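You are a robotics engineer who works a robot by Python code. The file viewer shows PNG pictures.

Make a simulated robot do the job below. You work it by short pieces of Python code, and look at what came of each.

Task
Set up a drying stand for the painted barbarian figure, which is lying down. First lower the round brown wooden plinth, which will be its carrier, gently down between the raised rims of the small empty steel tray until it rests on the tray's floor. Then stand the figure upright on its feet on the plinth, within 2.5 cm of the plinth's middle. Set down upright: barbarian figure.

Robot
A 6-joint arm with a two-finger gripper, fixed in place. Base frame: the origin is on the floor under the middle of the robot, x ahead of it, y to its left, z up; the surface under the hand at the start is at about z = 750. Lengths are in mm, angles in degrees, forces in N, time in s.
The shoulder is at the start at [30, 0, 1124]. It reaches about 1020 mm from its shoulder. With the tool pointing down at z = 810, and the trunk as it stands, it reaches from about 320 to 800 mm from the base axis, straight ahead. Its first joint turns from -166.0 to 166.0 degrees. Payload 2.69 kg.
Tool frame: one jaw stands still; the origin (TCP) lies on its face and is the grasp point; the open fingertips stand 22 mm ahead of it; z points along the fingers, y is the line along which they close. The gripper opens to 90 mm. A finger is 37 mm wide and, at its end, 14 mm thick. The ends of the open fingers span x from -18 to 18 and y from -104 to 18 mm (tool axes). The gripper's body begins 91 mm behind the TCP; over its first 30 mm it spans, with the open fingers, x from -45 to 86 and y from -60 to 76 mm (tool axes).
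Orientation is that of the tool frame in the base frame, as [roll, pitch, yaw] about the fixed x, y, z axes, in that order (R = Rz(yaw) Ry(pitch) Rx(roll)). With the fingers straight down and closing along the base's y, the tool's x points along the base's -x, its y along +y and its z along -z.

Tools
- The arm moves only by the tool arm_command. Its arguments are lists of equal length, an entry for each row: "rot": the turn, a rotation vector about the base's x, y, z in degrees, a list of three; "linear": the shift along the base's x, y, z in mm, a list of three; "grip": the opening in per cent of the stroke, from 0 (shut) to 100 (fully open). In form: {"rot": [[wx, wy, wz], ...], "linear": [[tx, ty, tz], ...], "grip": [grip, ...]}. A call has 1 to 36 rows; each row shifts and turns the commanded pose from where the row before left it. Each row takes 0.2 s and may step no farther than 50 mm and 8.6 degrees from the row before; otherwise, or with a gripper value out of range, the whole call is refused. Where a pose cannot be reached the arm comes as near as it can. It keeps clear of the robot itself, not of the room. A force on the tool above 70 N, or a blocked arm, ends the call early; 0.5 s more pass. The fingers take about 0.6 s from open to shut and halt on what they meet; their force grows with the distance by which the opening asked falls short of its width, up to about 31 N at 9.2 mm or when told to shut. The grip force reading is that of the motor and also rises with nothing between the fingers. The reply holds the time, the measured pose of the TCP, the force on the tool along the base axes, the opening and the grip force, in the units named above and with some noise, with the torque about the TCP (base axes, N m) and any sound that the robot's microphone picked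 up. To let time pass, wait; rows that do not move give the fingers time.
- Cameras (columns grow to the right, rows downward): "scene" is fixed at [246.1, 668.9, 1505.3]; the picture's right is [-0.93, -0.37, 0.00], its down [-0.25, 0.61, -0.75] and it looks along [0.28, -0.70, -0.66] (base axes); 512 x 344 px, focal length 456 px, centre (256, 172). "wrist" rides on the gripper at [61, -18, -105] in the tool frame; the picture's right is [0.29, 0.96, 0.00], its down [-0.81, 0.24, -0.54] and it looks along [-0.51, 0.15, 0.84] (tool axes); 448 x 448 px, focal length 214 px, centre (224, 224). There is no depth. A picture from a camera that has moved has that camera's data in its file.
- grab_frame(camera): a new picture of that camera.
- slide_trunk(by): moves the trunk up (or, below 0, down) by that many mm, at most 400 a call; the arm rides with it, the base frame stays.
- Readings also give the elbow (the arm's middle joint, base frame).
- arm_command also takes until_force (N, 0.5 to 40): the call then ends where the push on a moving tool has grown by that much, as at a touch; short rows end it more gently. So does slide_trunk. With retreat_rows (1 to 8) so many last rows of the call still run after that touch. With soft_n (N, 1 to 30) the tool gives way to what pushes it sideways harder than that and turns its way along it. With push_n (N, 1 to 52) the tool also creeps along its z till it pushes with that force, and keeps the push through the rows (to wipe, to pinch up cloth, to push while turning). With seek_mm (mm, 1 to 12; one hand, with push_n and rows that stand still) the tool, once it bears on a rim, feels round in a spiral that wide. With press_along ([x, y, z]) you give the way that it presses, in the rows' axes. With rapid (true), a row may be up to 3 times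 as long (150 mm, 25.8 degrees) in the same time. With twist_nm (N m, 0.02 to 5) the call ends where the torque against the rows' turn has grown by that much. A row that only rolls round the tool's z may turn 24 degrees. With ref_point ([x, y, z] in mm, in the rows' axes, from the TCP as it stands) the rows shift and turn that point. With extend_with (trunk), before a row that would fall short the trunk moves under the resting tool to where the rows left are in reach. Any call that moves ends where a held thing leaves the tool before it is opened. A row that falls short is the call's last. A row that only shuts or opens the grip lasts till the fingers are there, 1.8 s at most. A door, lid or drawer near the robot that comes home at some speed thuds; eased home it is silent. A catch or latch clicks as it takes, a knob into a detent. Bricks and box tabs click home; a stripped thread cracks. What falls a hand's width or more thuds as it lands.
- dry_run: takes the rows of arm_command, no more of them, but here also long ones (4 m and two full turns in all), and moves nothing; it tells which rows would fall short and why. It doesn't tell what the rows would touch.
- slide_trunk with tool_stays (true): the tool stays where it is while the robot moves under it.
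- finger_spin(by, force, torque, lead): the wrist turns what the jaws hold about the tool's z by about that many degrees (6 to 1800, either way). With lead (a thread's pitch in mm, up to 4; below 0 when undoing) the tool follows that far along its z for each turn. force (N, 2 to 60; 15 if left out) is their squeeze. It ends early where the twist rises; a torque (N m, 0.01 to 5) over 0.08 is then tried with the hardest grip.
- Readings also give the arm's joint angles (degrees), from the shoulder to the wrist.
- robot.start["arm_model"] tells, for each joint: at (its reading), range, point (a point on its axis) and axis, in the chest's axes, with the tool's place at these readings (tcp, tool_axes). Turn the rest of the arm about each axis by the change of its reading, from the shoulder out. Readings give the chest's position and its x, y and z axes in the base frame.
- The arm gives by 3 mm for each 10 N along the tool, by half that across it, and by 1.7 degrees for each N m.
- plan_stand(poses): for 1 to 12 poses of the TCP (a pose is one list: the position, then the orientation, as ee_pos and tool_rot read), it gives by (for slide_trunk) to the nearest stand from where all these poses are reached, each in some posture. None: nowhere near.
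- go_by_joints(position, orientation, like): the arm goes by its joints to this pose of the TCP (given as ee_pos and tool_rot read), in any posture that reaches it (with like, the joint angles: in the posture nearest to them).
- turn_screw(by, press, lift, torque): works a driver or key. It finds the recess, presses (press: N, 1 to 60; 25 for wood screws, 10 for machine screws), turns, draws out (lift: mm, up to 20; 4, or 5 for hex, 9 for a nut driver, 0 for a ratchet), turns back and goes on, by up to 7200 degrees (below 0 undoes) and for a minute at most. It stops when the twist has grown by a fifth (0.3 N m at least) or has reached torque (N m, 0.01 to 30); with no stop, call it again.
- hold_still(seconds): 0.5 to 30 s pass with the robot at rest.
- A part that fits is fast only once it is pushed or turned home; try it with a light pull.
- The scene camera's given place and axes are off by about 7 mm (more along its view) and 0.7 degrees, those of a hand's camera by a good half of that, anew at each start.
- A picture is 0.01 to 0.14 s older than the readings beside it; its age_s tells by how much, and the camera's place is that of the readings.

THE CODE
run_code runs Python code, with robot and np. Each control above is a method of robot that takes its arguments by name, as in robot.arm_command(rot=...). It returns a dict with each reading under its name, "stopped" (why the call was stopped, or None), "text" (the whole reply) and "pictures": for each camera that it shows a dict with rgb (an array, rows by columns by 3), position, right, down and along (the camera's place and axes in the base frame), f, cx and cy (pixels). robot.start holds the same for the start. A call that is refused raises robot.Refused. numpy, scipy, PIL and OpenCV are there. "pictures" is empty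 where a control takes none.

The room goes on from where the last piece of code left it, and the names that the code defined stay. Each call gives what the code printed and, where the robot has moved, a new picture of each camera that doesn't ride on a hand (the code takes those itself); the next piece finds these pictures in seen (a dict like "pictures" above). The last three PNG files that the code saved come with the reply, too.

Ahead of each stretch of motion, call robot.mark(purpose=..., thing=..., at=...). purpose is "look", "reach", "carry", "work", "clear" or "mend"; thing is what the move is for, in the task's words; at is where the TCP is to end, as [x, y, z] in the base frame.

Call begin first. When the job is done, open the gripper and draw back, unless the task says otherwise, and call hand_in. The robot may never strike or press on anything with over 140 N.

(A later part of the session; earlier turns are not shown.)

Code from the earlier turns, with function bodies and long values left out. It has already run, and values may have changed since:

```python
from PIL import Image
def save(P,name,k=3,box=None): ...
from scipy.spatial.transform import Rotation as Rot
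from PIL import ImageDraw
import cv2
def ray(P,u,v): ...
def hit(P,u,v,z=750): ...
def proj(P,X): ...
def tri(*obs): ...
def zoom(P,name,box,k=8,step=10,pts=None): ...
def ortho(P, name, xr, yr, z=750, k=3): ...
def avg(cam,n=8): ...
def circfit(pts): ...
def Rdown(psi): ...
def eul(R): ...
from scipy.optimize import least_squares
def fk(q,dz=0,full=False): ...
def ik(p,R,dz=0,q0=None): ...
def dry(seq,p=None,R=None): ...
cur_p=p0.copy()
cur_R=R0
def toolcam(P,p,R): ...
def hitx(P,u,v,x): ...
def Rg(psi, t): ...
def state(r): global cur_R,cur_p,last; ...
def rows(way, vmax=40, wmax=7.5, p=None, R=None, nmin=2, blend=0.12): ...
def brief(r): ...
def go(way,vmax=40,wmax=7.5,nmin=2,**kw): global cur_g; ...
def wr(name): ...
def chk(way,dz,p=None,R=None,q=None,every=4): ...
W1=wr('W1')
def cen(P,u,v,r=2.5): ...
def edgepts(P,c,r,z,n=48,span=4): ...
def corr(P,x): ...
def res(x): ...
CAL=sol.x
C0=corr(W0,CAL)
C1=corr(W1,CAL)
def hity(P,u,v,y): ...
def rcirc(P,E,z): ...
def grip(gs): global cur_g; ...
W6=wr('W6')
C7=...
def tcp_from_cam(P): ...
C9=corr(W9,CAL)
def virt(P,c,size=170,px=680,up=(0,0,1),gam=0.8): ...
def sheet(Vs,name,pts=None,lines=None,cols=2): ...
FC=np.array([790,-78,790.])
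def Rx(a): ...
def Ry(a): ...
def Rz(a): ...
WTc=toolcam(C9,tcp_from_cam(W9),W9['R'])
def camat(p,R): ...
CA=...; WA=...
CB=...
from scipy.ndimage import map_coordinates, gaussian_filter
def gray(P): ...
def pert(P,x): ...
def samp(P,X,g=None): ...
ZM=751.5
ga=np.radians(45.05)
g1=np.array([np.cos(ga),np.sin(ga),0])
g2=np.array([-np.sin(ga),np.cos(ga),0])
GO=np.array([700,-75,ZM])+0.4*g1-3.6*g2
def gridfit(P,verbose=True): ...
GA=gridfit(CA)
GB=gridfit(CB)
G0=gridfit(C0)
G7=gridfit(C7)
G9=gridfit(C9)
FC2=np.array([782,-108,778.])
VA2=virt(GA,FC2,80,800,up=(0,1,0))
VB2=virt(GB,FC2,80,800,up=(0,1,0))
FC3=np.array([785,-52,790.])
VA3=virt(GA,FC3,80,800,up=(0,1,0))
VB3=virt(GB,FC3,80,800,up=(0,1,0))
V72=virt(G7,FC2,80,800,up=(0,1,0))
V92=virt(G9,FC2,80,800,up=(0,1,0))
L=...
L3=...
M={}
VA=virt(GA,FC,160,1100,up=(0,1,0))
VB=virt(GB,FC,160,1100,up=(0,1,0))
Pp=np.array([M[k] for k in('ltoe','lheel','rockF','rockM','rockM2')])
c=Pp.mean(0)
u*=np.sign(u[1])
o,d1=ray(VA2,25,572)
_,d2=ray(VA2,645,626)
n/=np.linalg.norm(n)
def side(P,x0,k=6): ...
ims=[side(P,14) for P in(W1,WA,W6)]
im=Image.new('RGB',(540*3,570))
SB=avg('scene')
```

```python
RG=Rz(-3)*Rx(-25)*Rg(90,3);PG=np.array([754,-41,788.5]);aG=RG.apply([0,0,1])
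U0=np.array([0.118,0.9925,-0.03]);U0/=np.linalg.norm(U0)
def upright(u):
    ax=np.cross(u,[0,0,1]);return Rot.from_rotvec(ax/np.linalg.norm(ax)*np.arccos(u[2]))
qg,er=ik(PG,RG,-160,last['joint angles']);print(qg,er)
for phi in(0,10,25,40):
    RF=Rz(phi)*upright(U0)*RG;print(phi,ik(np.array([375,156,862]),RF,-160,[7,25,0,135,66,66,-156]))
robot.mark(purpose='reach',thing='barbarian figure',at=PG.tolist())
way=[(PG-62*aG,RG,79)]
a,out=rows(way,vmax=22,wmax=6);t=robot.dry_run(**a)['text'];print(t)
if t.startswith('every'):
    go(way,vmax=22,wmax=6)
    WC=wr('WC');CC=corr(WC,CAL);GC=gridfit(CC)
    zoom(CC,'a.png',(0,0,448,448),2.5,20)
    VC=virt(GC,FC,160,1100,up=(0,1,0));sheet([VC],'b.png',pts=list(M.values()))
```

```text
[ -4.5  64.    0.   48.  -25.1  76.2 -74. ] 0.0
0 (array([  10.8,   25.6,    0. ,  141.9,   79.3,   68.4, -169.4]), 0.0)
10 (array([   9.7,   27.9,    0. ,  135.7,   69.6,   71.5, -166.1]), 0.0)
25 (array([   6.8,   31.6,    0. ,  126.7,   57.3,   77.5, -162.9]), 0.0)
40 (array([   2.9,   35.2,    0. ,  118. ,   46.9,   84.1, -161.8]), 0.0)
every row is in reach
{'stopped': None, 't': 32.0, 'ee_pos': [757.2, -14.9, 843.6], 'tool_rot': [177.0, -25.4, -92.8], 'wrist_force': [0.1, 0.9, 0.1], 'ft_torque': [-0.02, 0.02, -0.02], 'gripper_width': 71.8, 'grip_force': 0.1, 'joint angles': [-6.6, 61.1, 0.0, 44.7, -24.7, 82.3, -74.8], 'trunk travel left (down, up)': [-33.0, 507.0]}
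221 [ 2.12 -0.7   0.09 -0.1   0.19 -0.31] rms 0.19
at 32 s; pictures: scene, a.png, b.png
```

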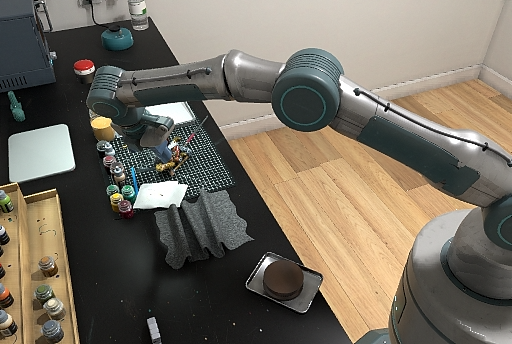

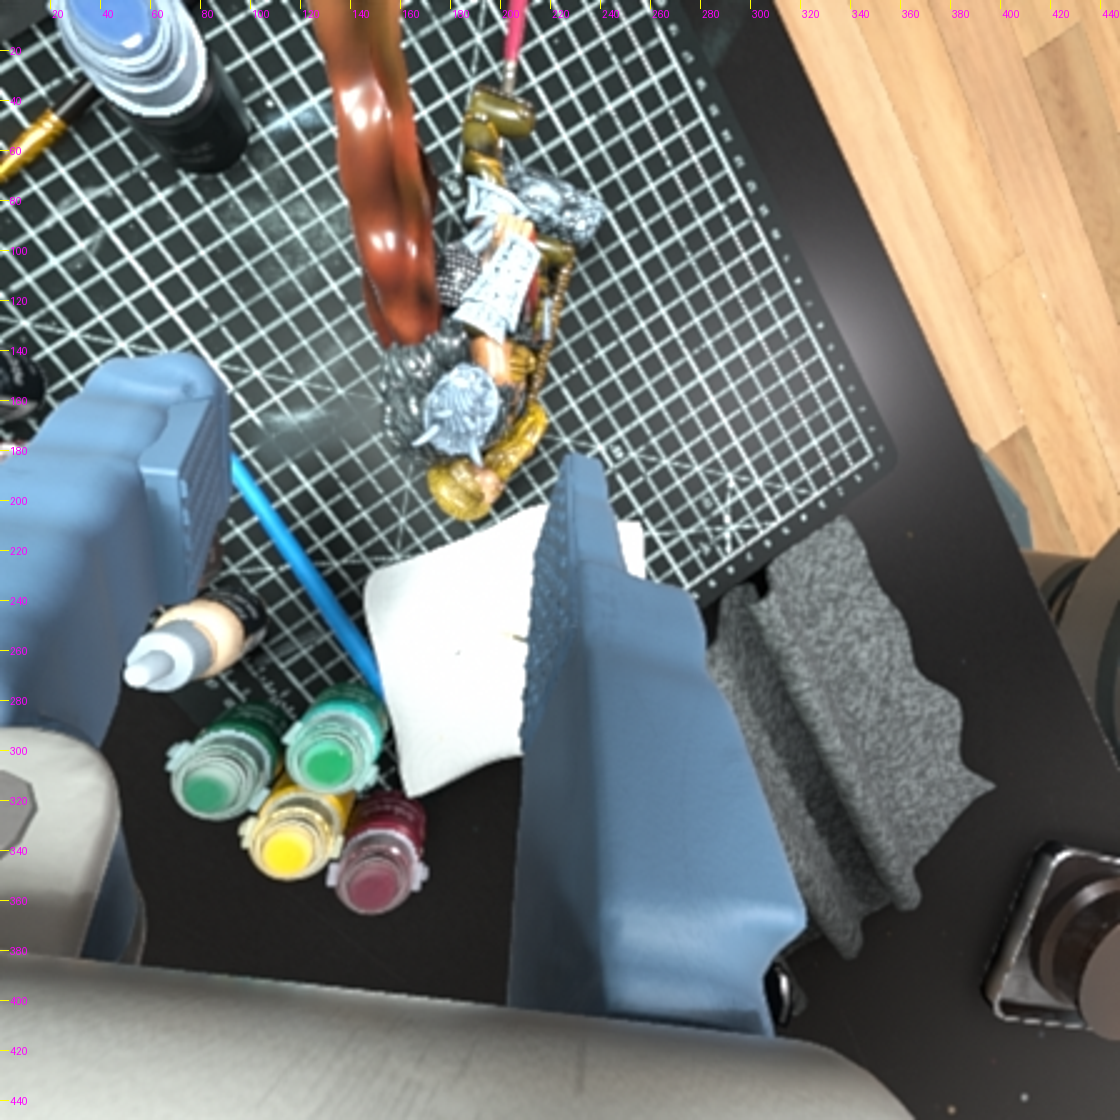

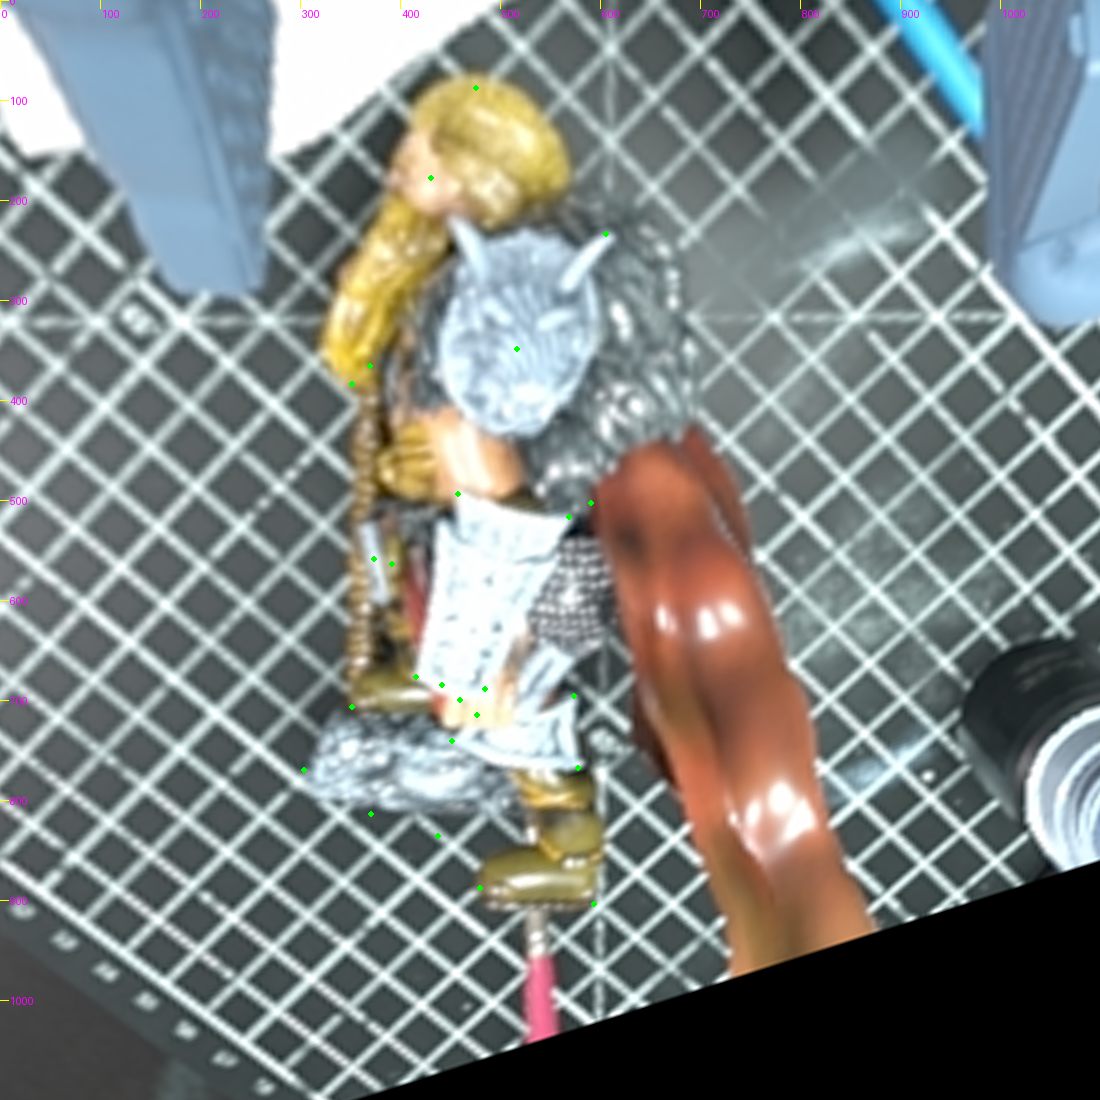

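```python
PG=np.array([755,-41.5,788.5])
go([(PG,RG,79)],vmax=10,until_force=4)
WG=wr('WG');CG=corr(WG,CAL);GG=gridfit(CG)
zoom(CG,'a.png',(0,0,448,448),2.5,20)
VG=virt(GG,FC,160,1100,up=(0,1,0));sheet([VG],'b.png',pts=list(M.values()));print(tcp_from_cam(WG))
```

```text
{'stopped': None, 't': 35.7, 'ee_pos': [756.3, -42.6, 790.3], 'tool_rot': [177.1, -25.1, -92.9], 'wrist_force': [-0.2, -0.3, 0.6], 'ft_torque': [0.03, 0.02, -0.01], 'gripper_width': 71.8, 'grip_force': 0.0, 'joint angles': [-4.5, 62.9, 0.0, 49.5, -25.4, 75.4, -73.7], 'trunk travel left (down, up)': [-33.0, 507.0]}
147 [ 2.83 -1.84  0.37 -0.15  0.29 -0.21] rms 0.17
[756.46605875 -39.87534856 788.5613565 ]
at 36 s; pictures: scene, a.png, b.png
```

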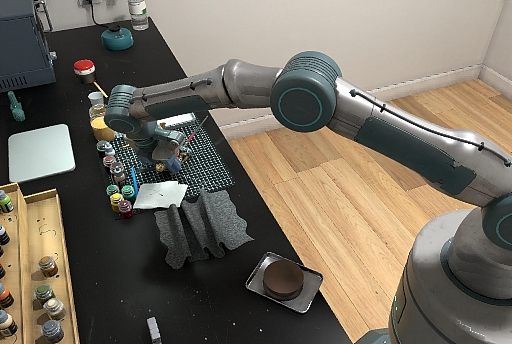

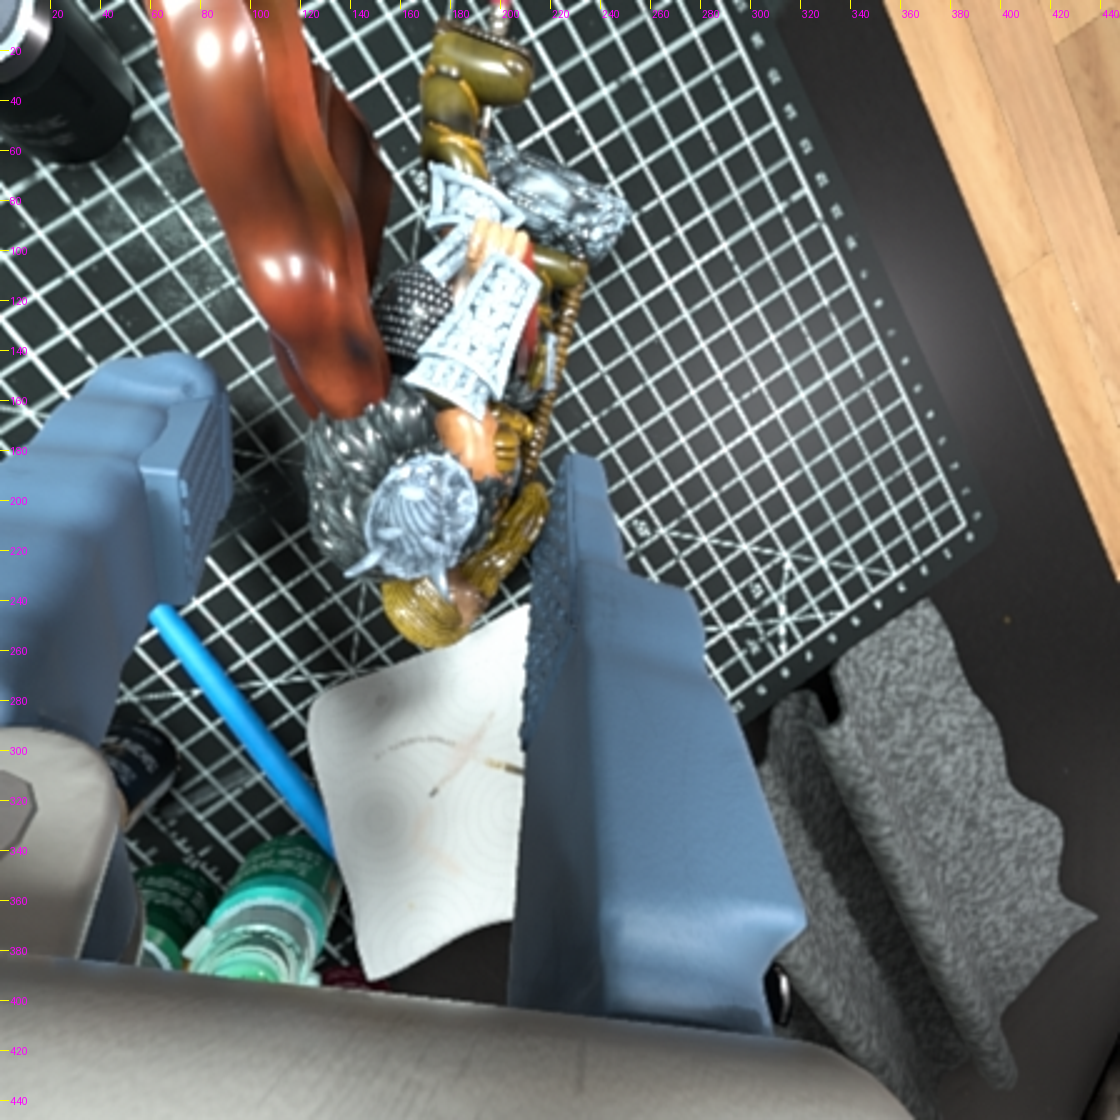

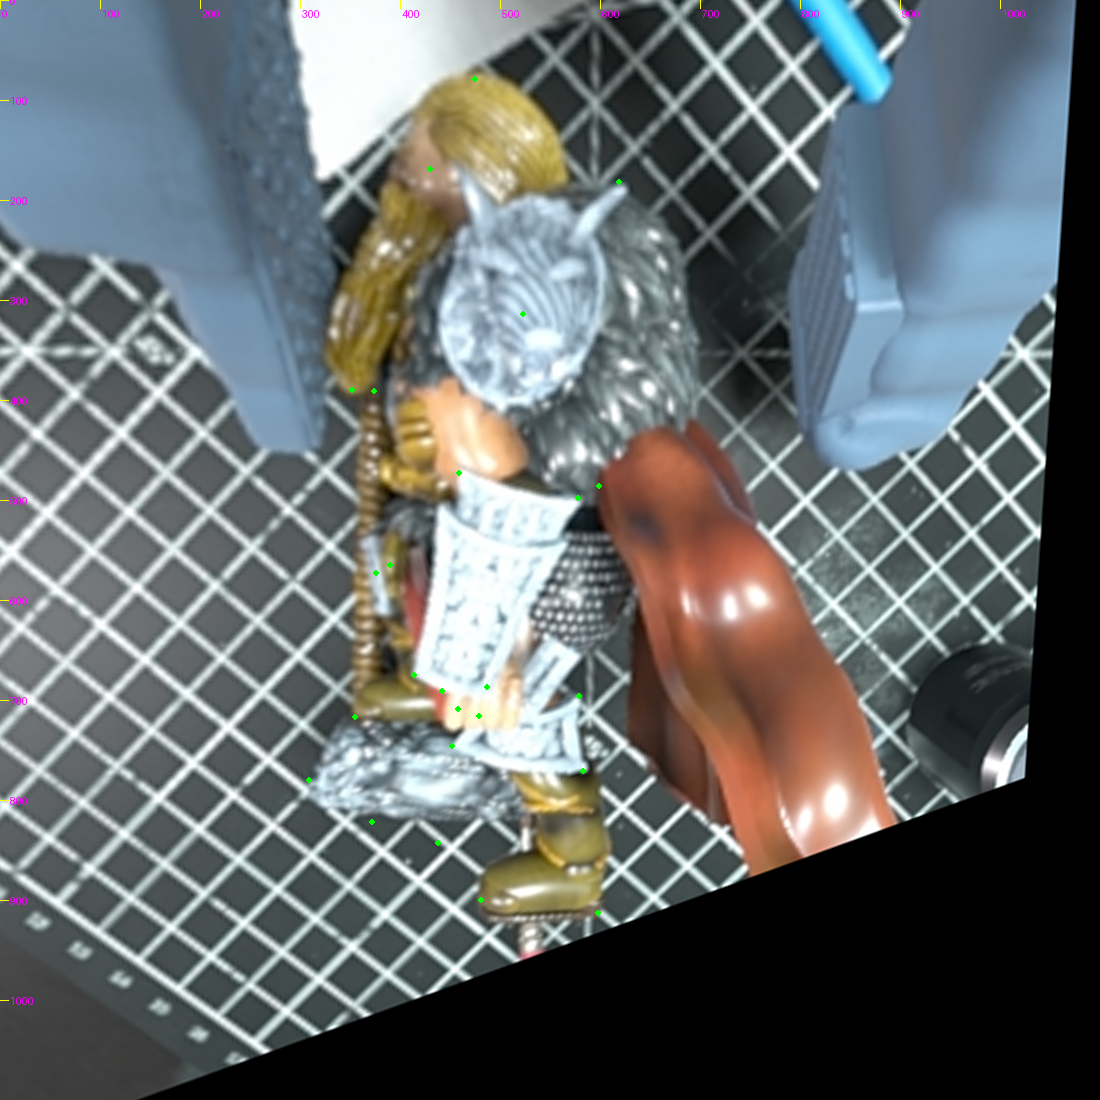

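```python
def cam2tool(G):
    # transform taking mat-frame points to tool frame, by way of the camera
    Bw=np.array([G['right'],G['down'],G['along']]);Bt=np.array([WTc['right'],WTc['down'],WTc['along']])
    R=Rot.from_matrix(Bt.T@Bw);return R,WTc['position']-R.apply(G['position'])
Rmt,tmt=cam2tool(GG)
print(Rmt.apply([[757.5,-51,779],[811,-55,783],[757.5,-42,757]])+tmt)
grip([70,63,57,50])
WH=wr('WH');CH=corr(WH,CAL);GH=gridfit(CH)
zoom(CH,'a.png',(0,0,448,448),2.5,20)
VH=virt(GH,FC,160,1100,up=(0,1,0));sheet([VH],'b.png',pts=list(M.values()))
```

```text
[[  4.0367831    0.11272535  12.97586303]
 [  6.83338749 -53.26870278   6.90526718]
 [-13.47044059  -0.30931747  29.04816835]]
{'stopped': None, 't': 37.5, 'ee_pos': [756.4, -43.0, 790.0], 'tool_rot': [177.1, -24.5, -93.0], 'wrist_force': [-0.4, 0.6, 0.2], 'ft_torque': [0.03, 0.02, 0.01], 'gripper_width': 50.5, 'grip_force': 19.6, 'joint angles': [-4.3, 62.9, 0.0, 49.4, -24.7, 75.2, -74.2], 'trunk travel left (down, up)': [-33.0, 507.0]}
139 [ 1.54 -2.07  0.93 -0.11  0.35 -0.27] rms 0.16
at 38 s; pictures: scene, a.png, b.png
```

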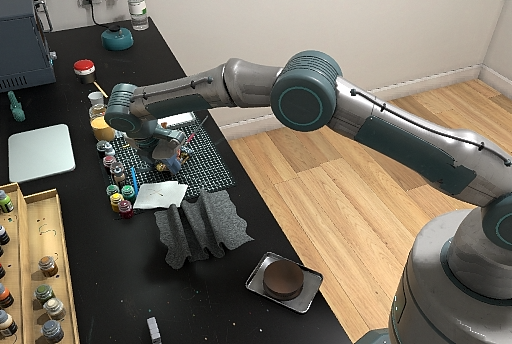

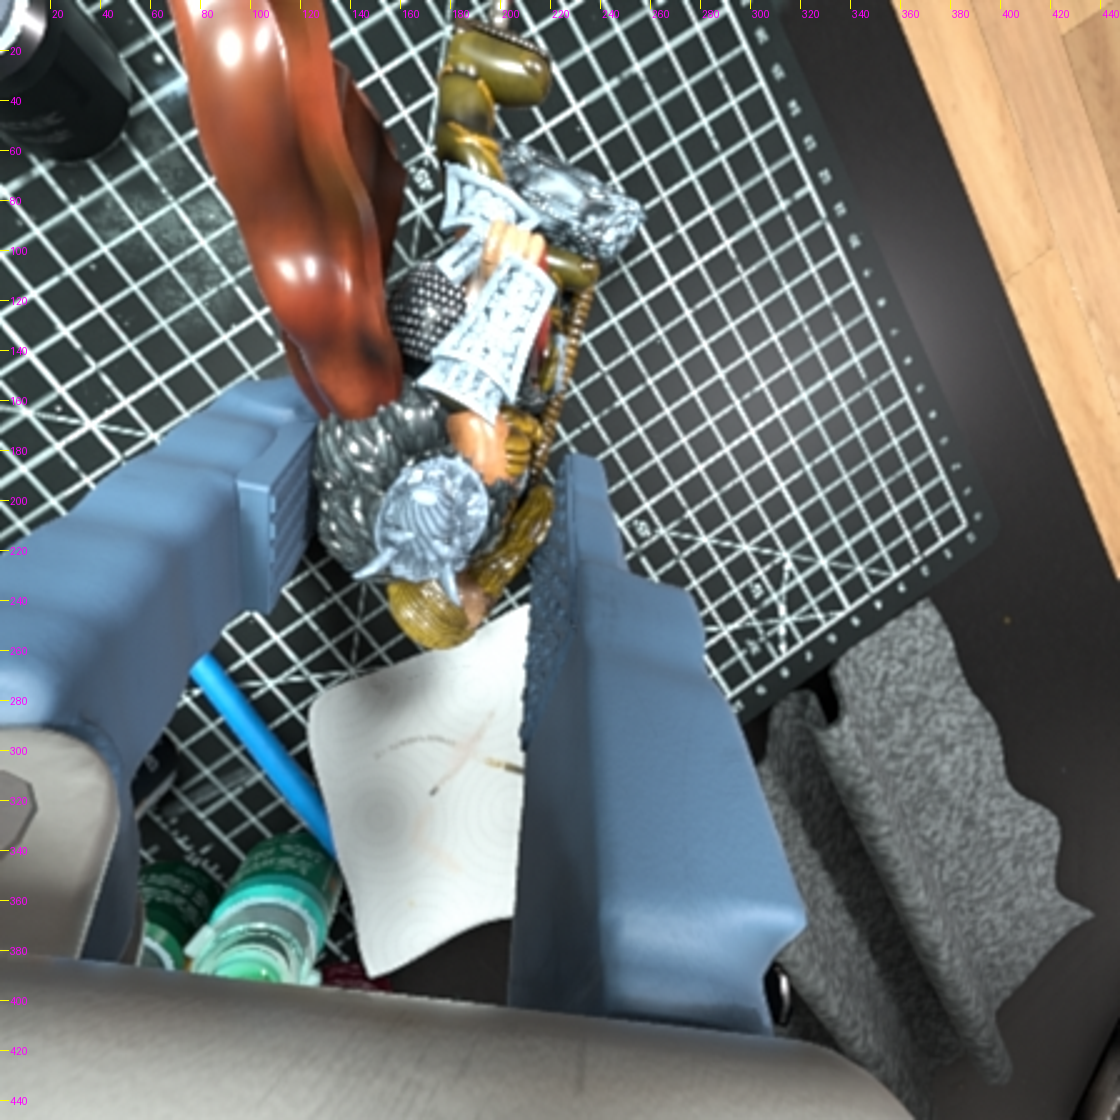

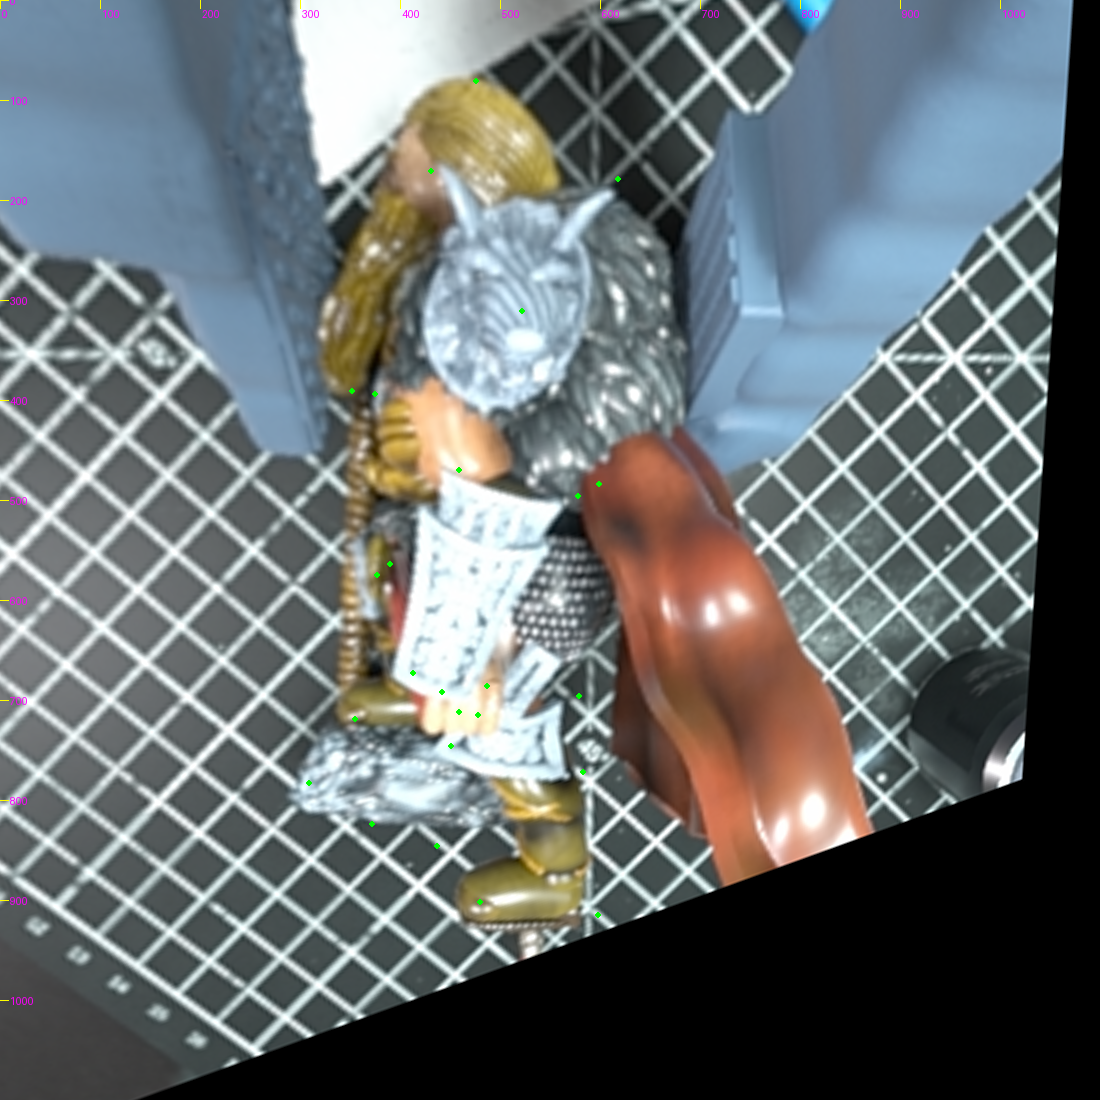

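```python
FC4=np.array([774,-122,780.])
V4=[virt(P,FC4,64,768,up=(0,1,0),gam=1.0) for P in(GA,GB,GC,GG)]
sheet(V4,'a.png')
```

```text
at 38 s; pictures: a.png
```

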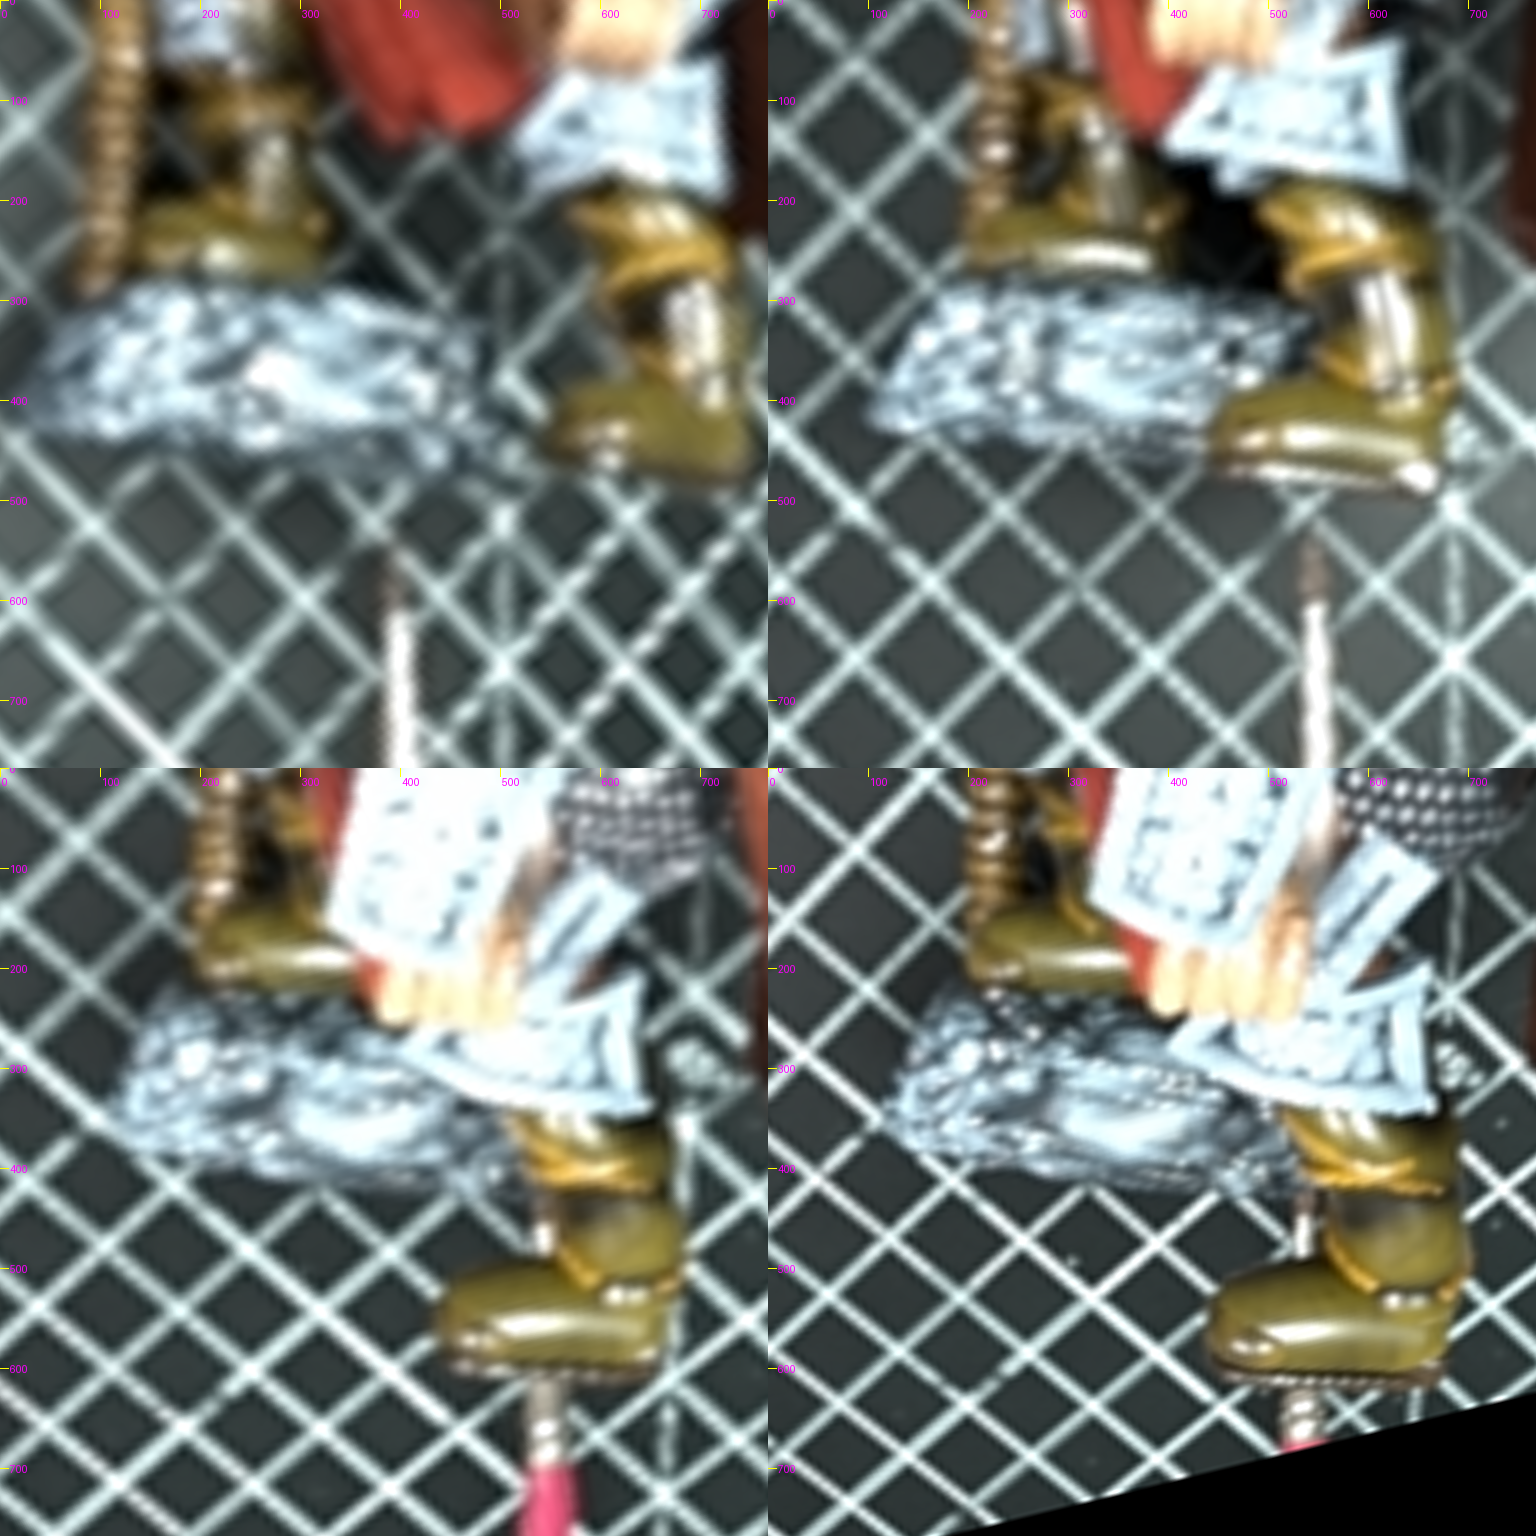

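```python
SP={'bf':{1:(485,484),2:(480,612),3:(487,618)},'br':{1:(655,500),2:(640,615),3:(662,623)},'rf':{0:(15,428),1:(103,432),2:(108,358),3:(120,355)},'r1':{1:(280,450),2:(275,412),3:(285,408)},'r2':{1:(420,466),2:(420,425),3:(428,424)},'rr':{0:(510,478),2:(510,432),3:(515,430)}}
Pp=[]
for n,d in SP.items():
    X,er=tri(*[(V4[i],*uv) for i,uv in d.items()]);Pp.append(X);print(n,X,er)
Pp=np.array(Pp);c=Pp.mean(0);u=np.linalg.svd(Pp-c)[2][2];u*=np.sign(u[1]);print(u,((Pp-c)@u).round(2))
U0=u;SOLE=Pp;SC=c
# depth of textured points of view G by plane sweep against B and C
poly=np.array([(440,30),(530,60),(530,100),(490,110),(490,140),(600,175),(630,215),(590,280),(545,470),(545,510),(480,620),(440,648),(385,600),(315,540),(305,420),(270,330),(180,150),(160,10),(300,10),(385,160),(385,270),(425,260),(420,100)])/2.5
mask=np.zeros((448,448),np.uint8);cv2.fillPoly(mask,[poly.round().astype(np.int32)],255);mask=cv2.erode(mask,np.ones((5,5),np.uint8))
gG=gray(GG);cs=cv2.goodFeaturesToTrack(gaussian_filter(gG,.8).astype(np.float32),300,0.004,3,mask=mask)[:,0]+.5
gs={'G':gaussian_filter(gG,.9),'B':gray(GB),'C':gaussian_filter(gray(GC),.4)}
dd=np.mgrid[-4:5,-4:5].reshape(2,-1).T;MOD=[];MUV=[]
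for uv in cs:
    q=uv+dd;D=GG['along']+np.outer((q[:,0]-224)/GG['f'],GG['right'])+np.outer((q[:,1]-224)/GG['f'],GG['down'])
    zs=np.arange(748,852,.5);X=GG['position']+D[None]*((zs[:,None]-GG['position'][2])/D[None,:,2])[...,None]
    nz=lambda I:(I-I.mean(-1,keepdims=True))/(I.std(-1,keepdims=True)+1e-6)
    I0=nz(samp(GG,X[0],gs['G']));sB=(nz(samp(GB,X,gs['B']))*I0).mean(1);sC=(nz(samp(GC,X,gs['C']))*I0).mean(1)
    s=np.nan_to_num(sB+sC,nan=-2);i=s.argmax()
    if sB[i]>.7 and sC[i]>.85 and zs[i]>755: MOD.append(X[i,40]);MUV.append(uv)
MOD=np.array(MOD);MUV=np.array(MUV);print(len(cs),len(MOD))
im=Image.fromarray(GG['rgb'].astype(np.uint8)).crop((50,0,270,270)).resize((1100,1350),Image.BICUBIC);d=ImageDraw.Draw(im)
for X,uv in zip(MOD,MUV): x,y=(uv[0]-50)*5,uv[1]*5;d.ellipse([x-2,y-2,x+2,y+2],fill=(0,255,0));d.text((x+3,y-4),str(int(X[2])),fill=(255,0,255))
im.save('a.png')
```

```text
bf [ 782.2 -129.5  802.7] [0.2, 0.2, 0.2]
br [ 794.9 -130.7  801.1] [0.1, 0.4, 0.5]
rf [ 748.4 -126.6  765.2] [1.6, 0.4, 0.9, 0.9]
r1 [ 764.8 -127.6  774.5] [0.2, 0.5, 0.3]
r2 [ 777.2 -129.   774.2] [0.2, 0.3, 0.5]
rr [ 785.6 -128.4  777.7] [2.1, 1.2, 0.9]
[0.05397513 0.99788013 0.03635847] [ 0.23 -0.34 -0.07  0.16 -0.58  0.6 ]
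300 120
at 38 s; pictures: a.png
```

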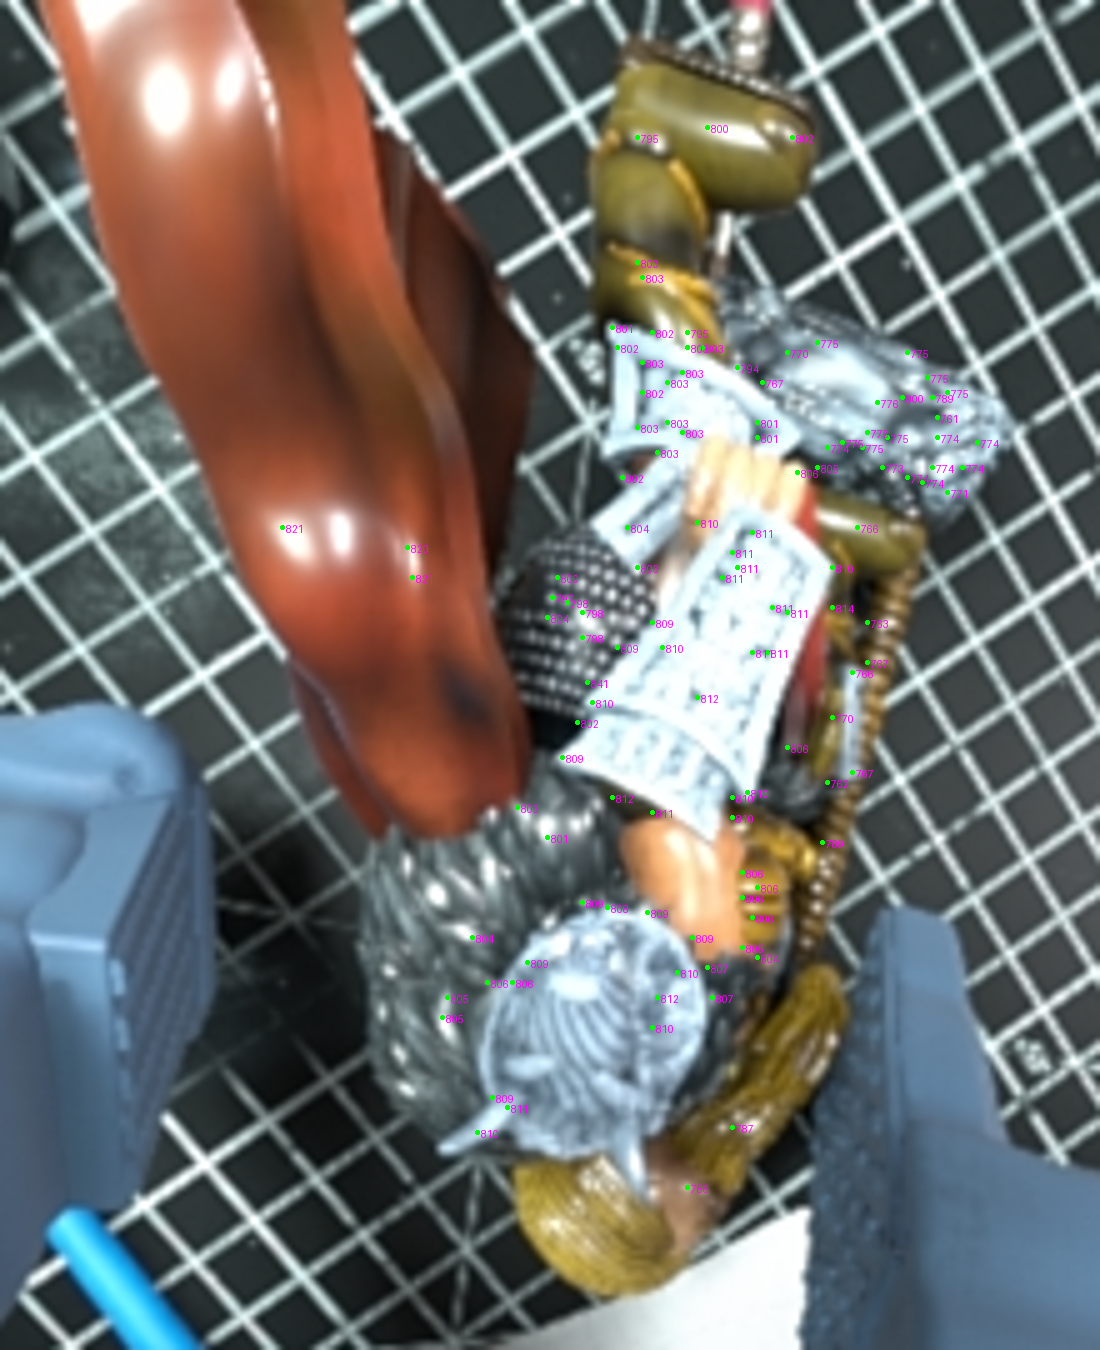

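```python
SOLE=Pp[:5];SC=SOLE.mean(0);u=np.linalg.svd(SOLE-SC)[2][2];u*=np.sign(u[1]);print(u,((SOLE-SC)@u).round(2))
U0=np.array([0.093,0.9957,0.0]);U0/=np.linalg.norm(U0)
print(tri((VA,1050,720),(VB,900,690)),tri((VA,985,790),(VB,800,790)),tri((VA,725,822),(VB,720,812)))
def norm8(P):
    g=np.log(gray(P)+15);g=gaussian_filter(g,.6)-gaussian_filter(g,4);g=g/np.sqrt(gaussian_filter(g*g,5)+1e-3)
    return np.clip(128+50*g,0,255).astype(np.uint8)
def track(P,x0=None,name=None,ref=None,xref=None):
    # pose of the figure (mat-frame model) in the tool frame
    cM=np.array([785,-55,782.]);x=np.zeros(6) if x0 is None else x0.copy()
    T=lambda x,X:Rmt.apply(Rot.from_rotvec(x[3:],degrees=True).apply(X-cM)+cM+x[:3])+tmt
    I0=norm8(GG if ref is None else ref);I1=norm8(P);uv0=proj(WTc,T(np.zeros(6) if ref is None else xref,MOD))
    for lv in(2,0,0):
        g=(proj(WTc,T(x,MOD))-.5).astype(np.float32)
        q,st,_=cv2.calcOpticalFlowPyrLK(I0,I1,(uv0-.5).astype(np.float32),g.copy(),winSize=(9,9),maxLevel=lv,flags=cv2.OPTFLOW_USE_INITIAL_FLOW);q=q+.5;ok=st.ravel()>0
        s=least_squares(lambda x:(proj(WTc,T(x,MOD[ok]))-q[ok]).ravel(),x,loss='soft_l1' if lv else 'cauchy',f_scale=0.25);x=s.x
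    inl=np.linalg.norm(s.fun.reshape(-1,2),axis=1)<.6
    print('track',x.round(2),'inl',inl.sum(),'/',len(MOD),'low',(MOD[ok][inl][:,2]<780).sum())
    return x,(lambda X:T(x,np.array(X,float))),Rmt*Rot.from_rotvec(x[3:],degrees=True)
xH,TH,RH=track(WH)
BASE=np.array([778.5,0,786]);BASE[1]=SC[1]-((BASE[0]-SC[0])*U0[0]+(BASE[2]-SC[2])*U0[2])/U0[1]
PL=np.array([395.8,158,777.2])
ut=RH.apply(U0);bt=TH(BASE);print(ut,bt)
RF=Rz(20)*upright(RG.apply(ut))*RG;PF=PL-RF.apply(bt);print(PF,eul(RF),ik(PF,RF,-160,[7,25,0,135,66,66,-156]))
way=[(cur_p+[-3,0,85],RG,50),(PF+[12,-6,65],RF,50),(PF+[0,0,22],RF,50)]
a,out=rows(way,vmax=26,wmax=6);print(len(out),robot.dry_run(**a)['text'])
ext=TH(np.array([[748,-126,753],[790,-130,755],[796,-130,802],[815,-112,852],[785,-30,753]]))
for p,R,g in out: print(p.round(),(p+R.apply(ext))[:,2].min().round(),end=' | ')
```

```text
[0.08573175 0.99630531 0.00507886] [ 0.03 -0.09 -0.17  0.28 -0.05]
(array([ 821.9, -106.3,  852.4]), [0.9, 0.9]) (array([ 811.7, -115.6,  850.9]), [0.3, 0.3]) (array([ 812.1, -116.4,  801.4]), [0.6, 0.6])
track [-2.01 -0.16  0.78 -0.52 -0.09 -0.83] inl 107 / 120 low 22
[-0.90698552 -0.03230897 -0.4199207 ] [ 77.40212685 -23.20241899  36.95639219]
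[371.2114143  149.60802138 862.17171623] [-175.6, 65.09, -69.41] (array([   8.3,   29.5,    0. ,  129.7,   59.1,   74.8, -162.4]), 0.0)
24 every row is in reach
[756. -43. 798.] 763.0 | [756. -43. 815.] 779.0 | [753. -42. 838.] 802.0 | [742. -37. 853.] 813.0 | [730. -31. 867.] 823.0 | [715. -24. 876.] 828.0 | [696. -14. 883.] 829.0 | [674.  -3. 886.] 826.0 | [652.   8. 889.] 822.0 | [630.  19. 892.] 819.0 | [608.  30. 895.] 817.0 | [586.  41. 899.] 816.0 | [564.  52. 902.] 815.0 | [542.  64. 905.] 815.0 | [520.  75. 908.] 817.0 | [498.  86. 911.] 818.0 | [476.  97. 914.] 821.0 | [454. 108. 917.] 825.0 | [432. 119. 919.] 828.0 | [414. 128. 916.] 827.0 | [395. 138. 914.] 827.0 | [378. 146. 907.] 823.0 | [373. 149. 892.] 807.0 | [371. 150. 884.] 799.0 |
at 38 s; pictures: scene
```

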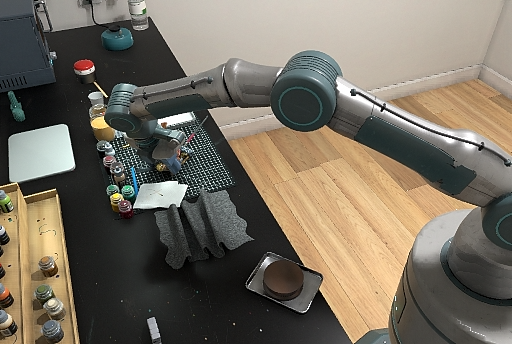

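```python
robot.mark(purpose='carry',thing='barbarian figure',at=PF.round(1).tolist())
r=robot.arm_command(rot=[[0,0,0]]*4,linear=[[0,0,2],[0,0,6],[0,0,9],[0,0,8]],grip=[46]*4);state(r);brief(r);cur_g=46
WL=wr('WL');xL,TL,RL=track(WL,xH);zoom(WL,'a.png',(0,0,448,448),2.5,20)
```

```text
{'stopped': None, 't': 38.7, 'ee_pos': [757.2, -42.9, 814.8], 'tool_rot': [177.2, -24.9, -92.8], 'wrist_force': [-0.9, 0.3, -1.5], 'ft_torque': [0.01, 0.04, 0.0], 'gripper_width': 50.5, 'grip_force': 30.0, 'joint angles': [-4.3, 61.6, 0.0, 48.0, -24.9, 77.8, -75.1], 'trunk travel left (down, up)': [-33.0, 507.0]}
track [-2.07 -0.17  0.74 -0.54 -0.08 -0.91] inl 104 / 120 low 23
at 39 s; pictures: scene, a.png
```

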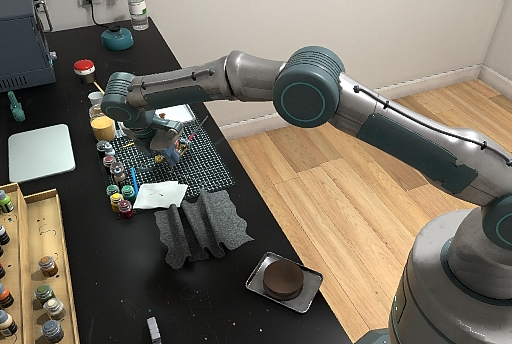

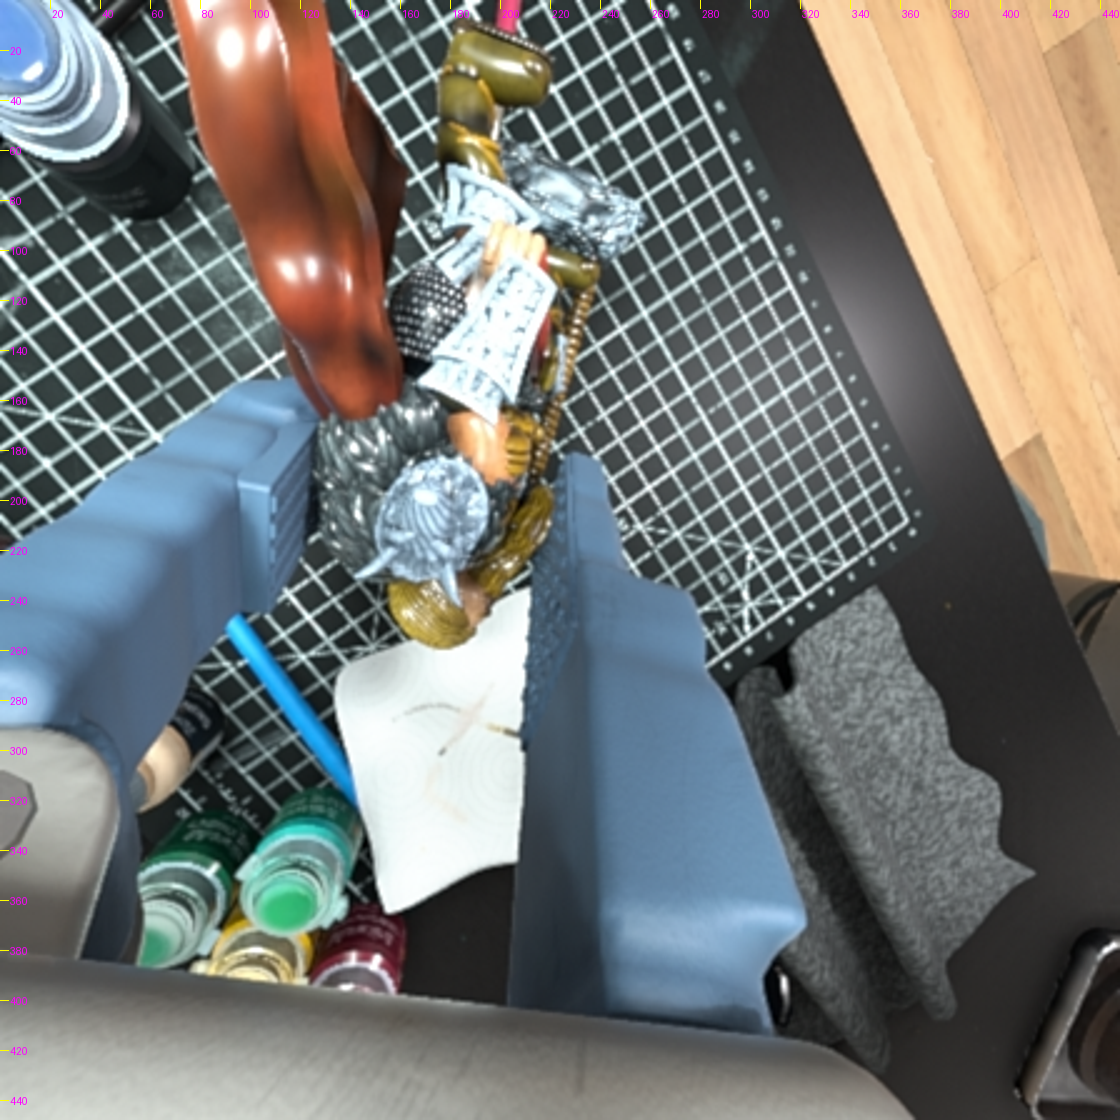

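```python
way=[(cur_p+[-4,0,55],RG,46),(PF+[12,-6,60],RF,46),(PF+[0,0,20],RF,46)]
a,out=rows(way,vmax=26,wmax=6);t=robot.dry_run(**a)['text'];print(t)
if t.startswith('every'):
    go(way,vmax=26,wmax=6)
    WM=wr('WM');CM=corr(WM,CAL);xM,TM,RM=track(WM,xL)
    print('up',cur_R.apply(RM.apply(U0)),'base',tcp_from_cam(WM)+cur_R.apply(TM(BASE)))
    SM=avg('scene');zoom(SM,'b.png',(205,160,375,330),6)
    Image.fromarray(WM['rgb'].astype(np.uint8)).resize((1120,1120),Image.BICUBIC).save('a.png')
```

```text
every row is in reach
{'stopped': None, 't': 44.4, 'ee_pos': [369.1, 151.6, 882.9], 'tool_rot': [-175.9, 65.3, -69.7], 'wrist_force': [0.9, 0.5, -0.5], 'ft_torque': [-0.03, -0.01, 0.03], 'gripper_width': 50.5, 'grip_force': 30.5, 'joint angles': [8.2, 26.3, 0.0, 130.3, 58.7, 76.3, -160.1], 'trunk travel left (down, up)': [-33.0, 507.0]}
track [-2.19  0.02  1.14 -0.3  -0.13 -0.82] inl 53 / 120 low 8
up [ 0.00397268 -0.00642138  0.99997149] base [396.33290211 159.78456736 796.97827383]
at 44 s; pictures: scene, b.png, a.png
```

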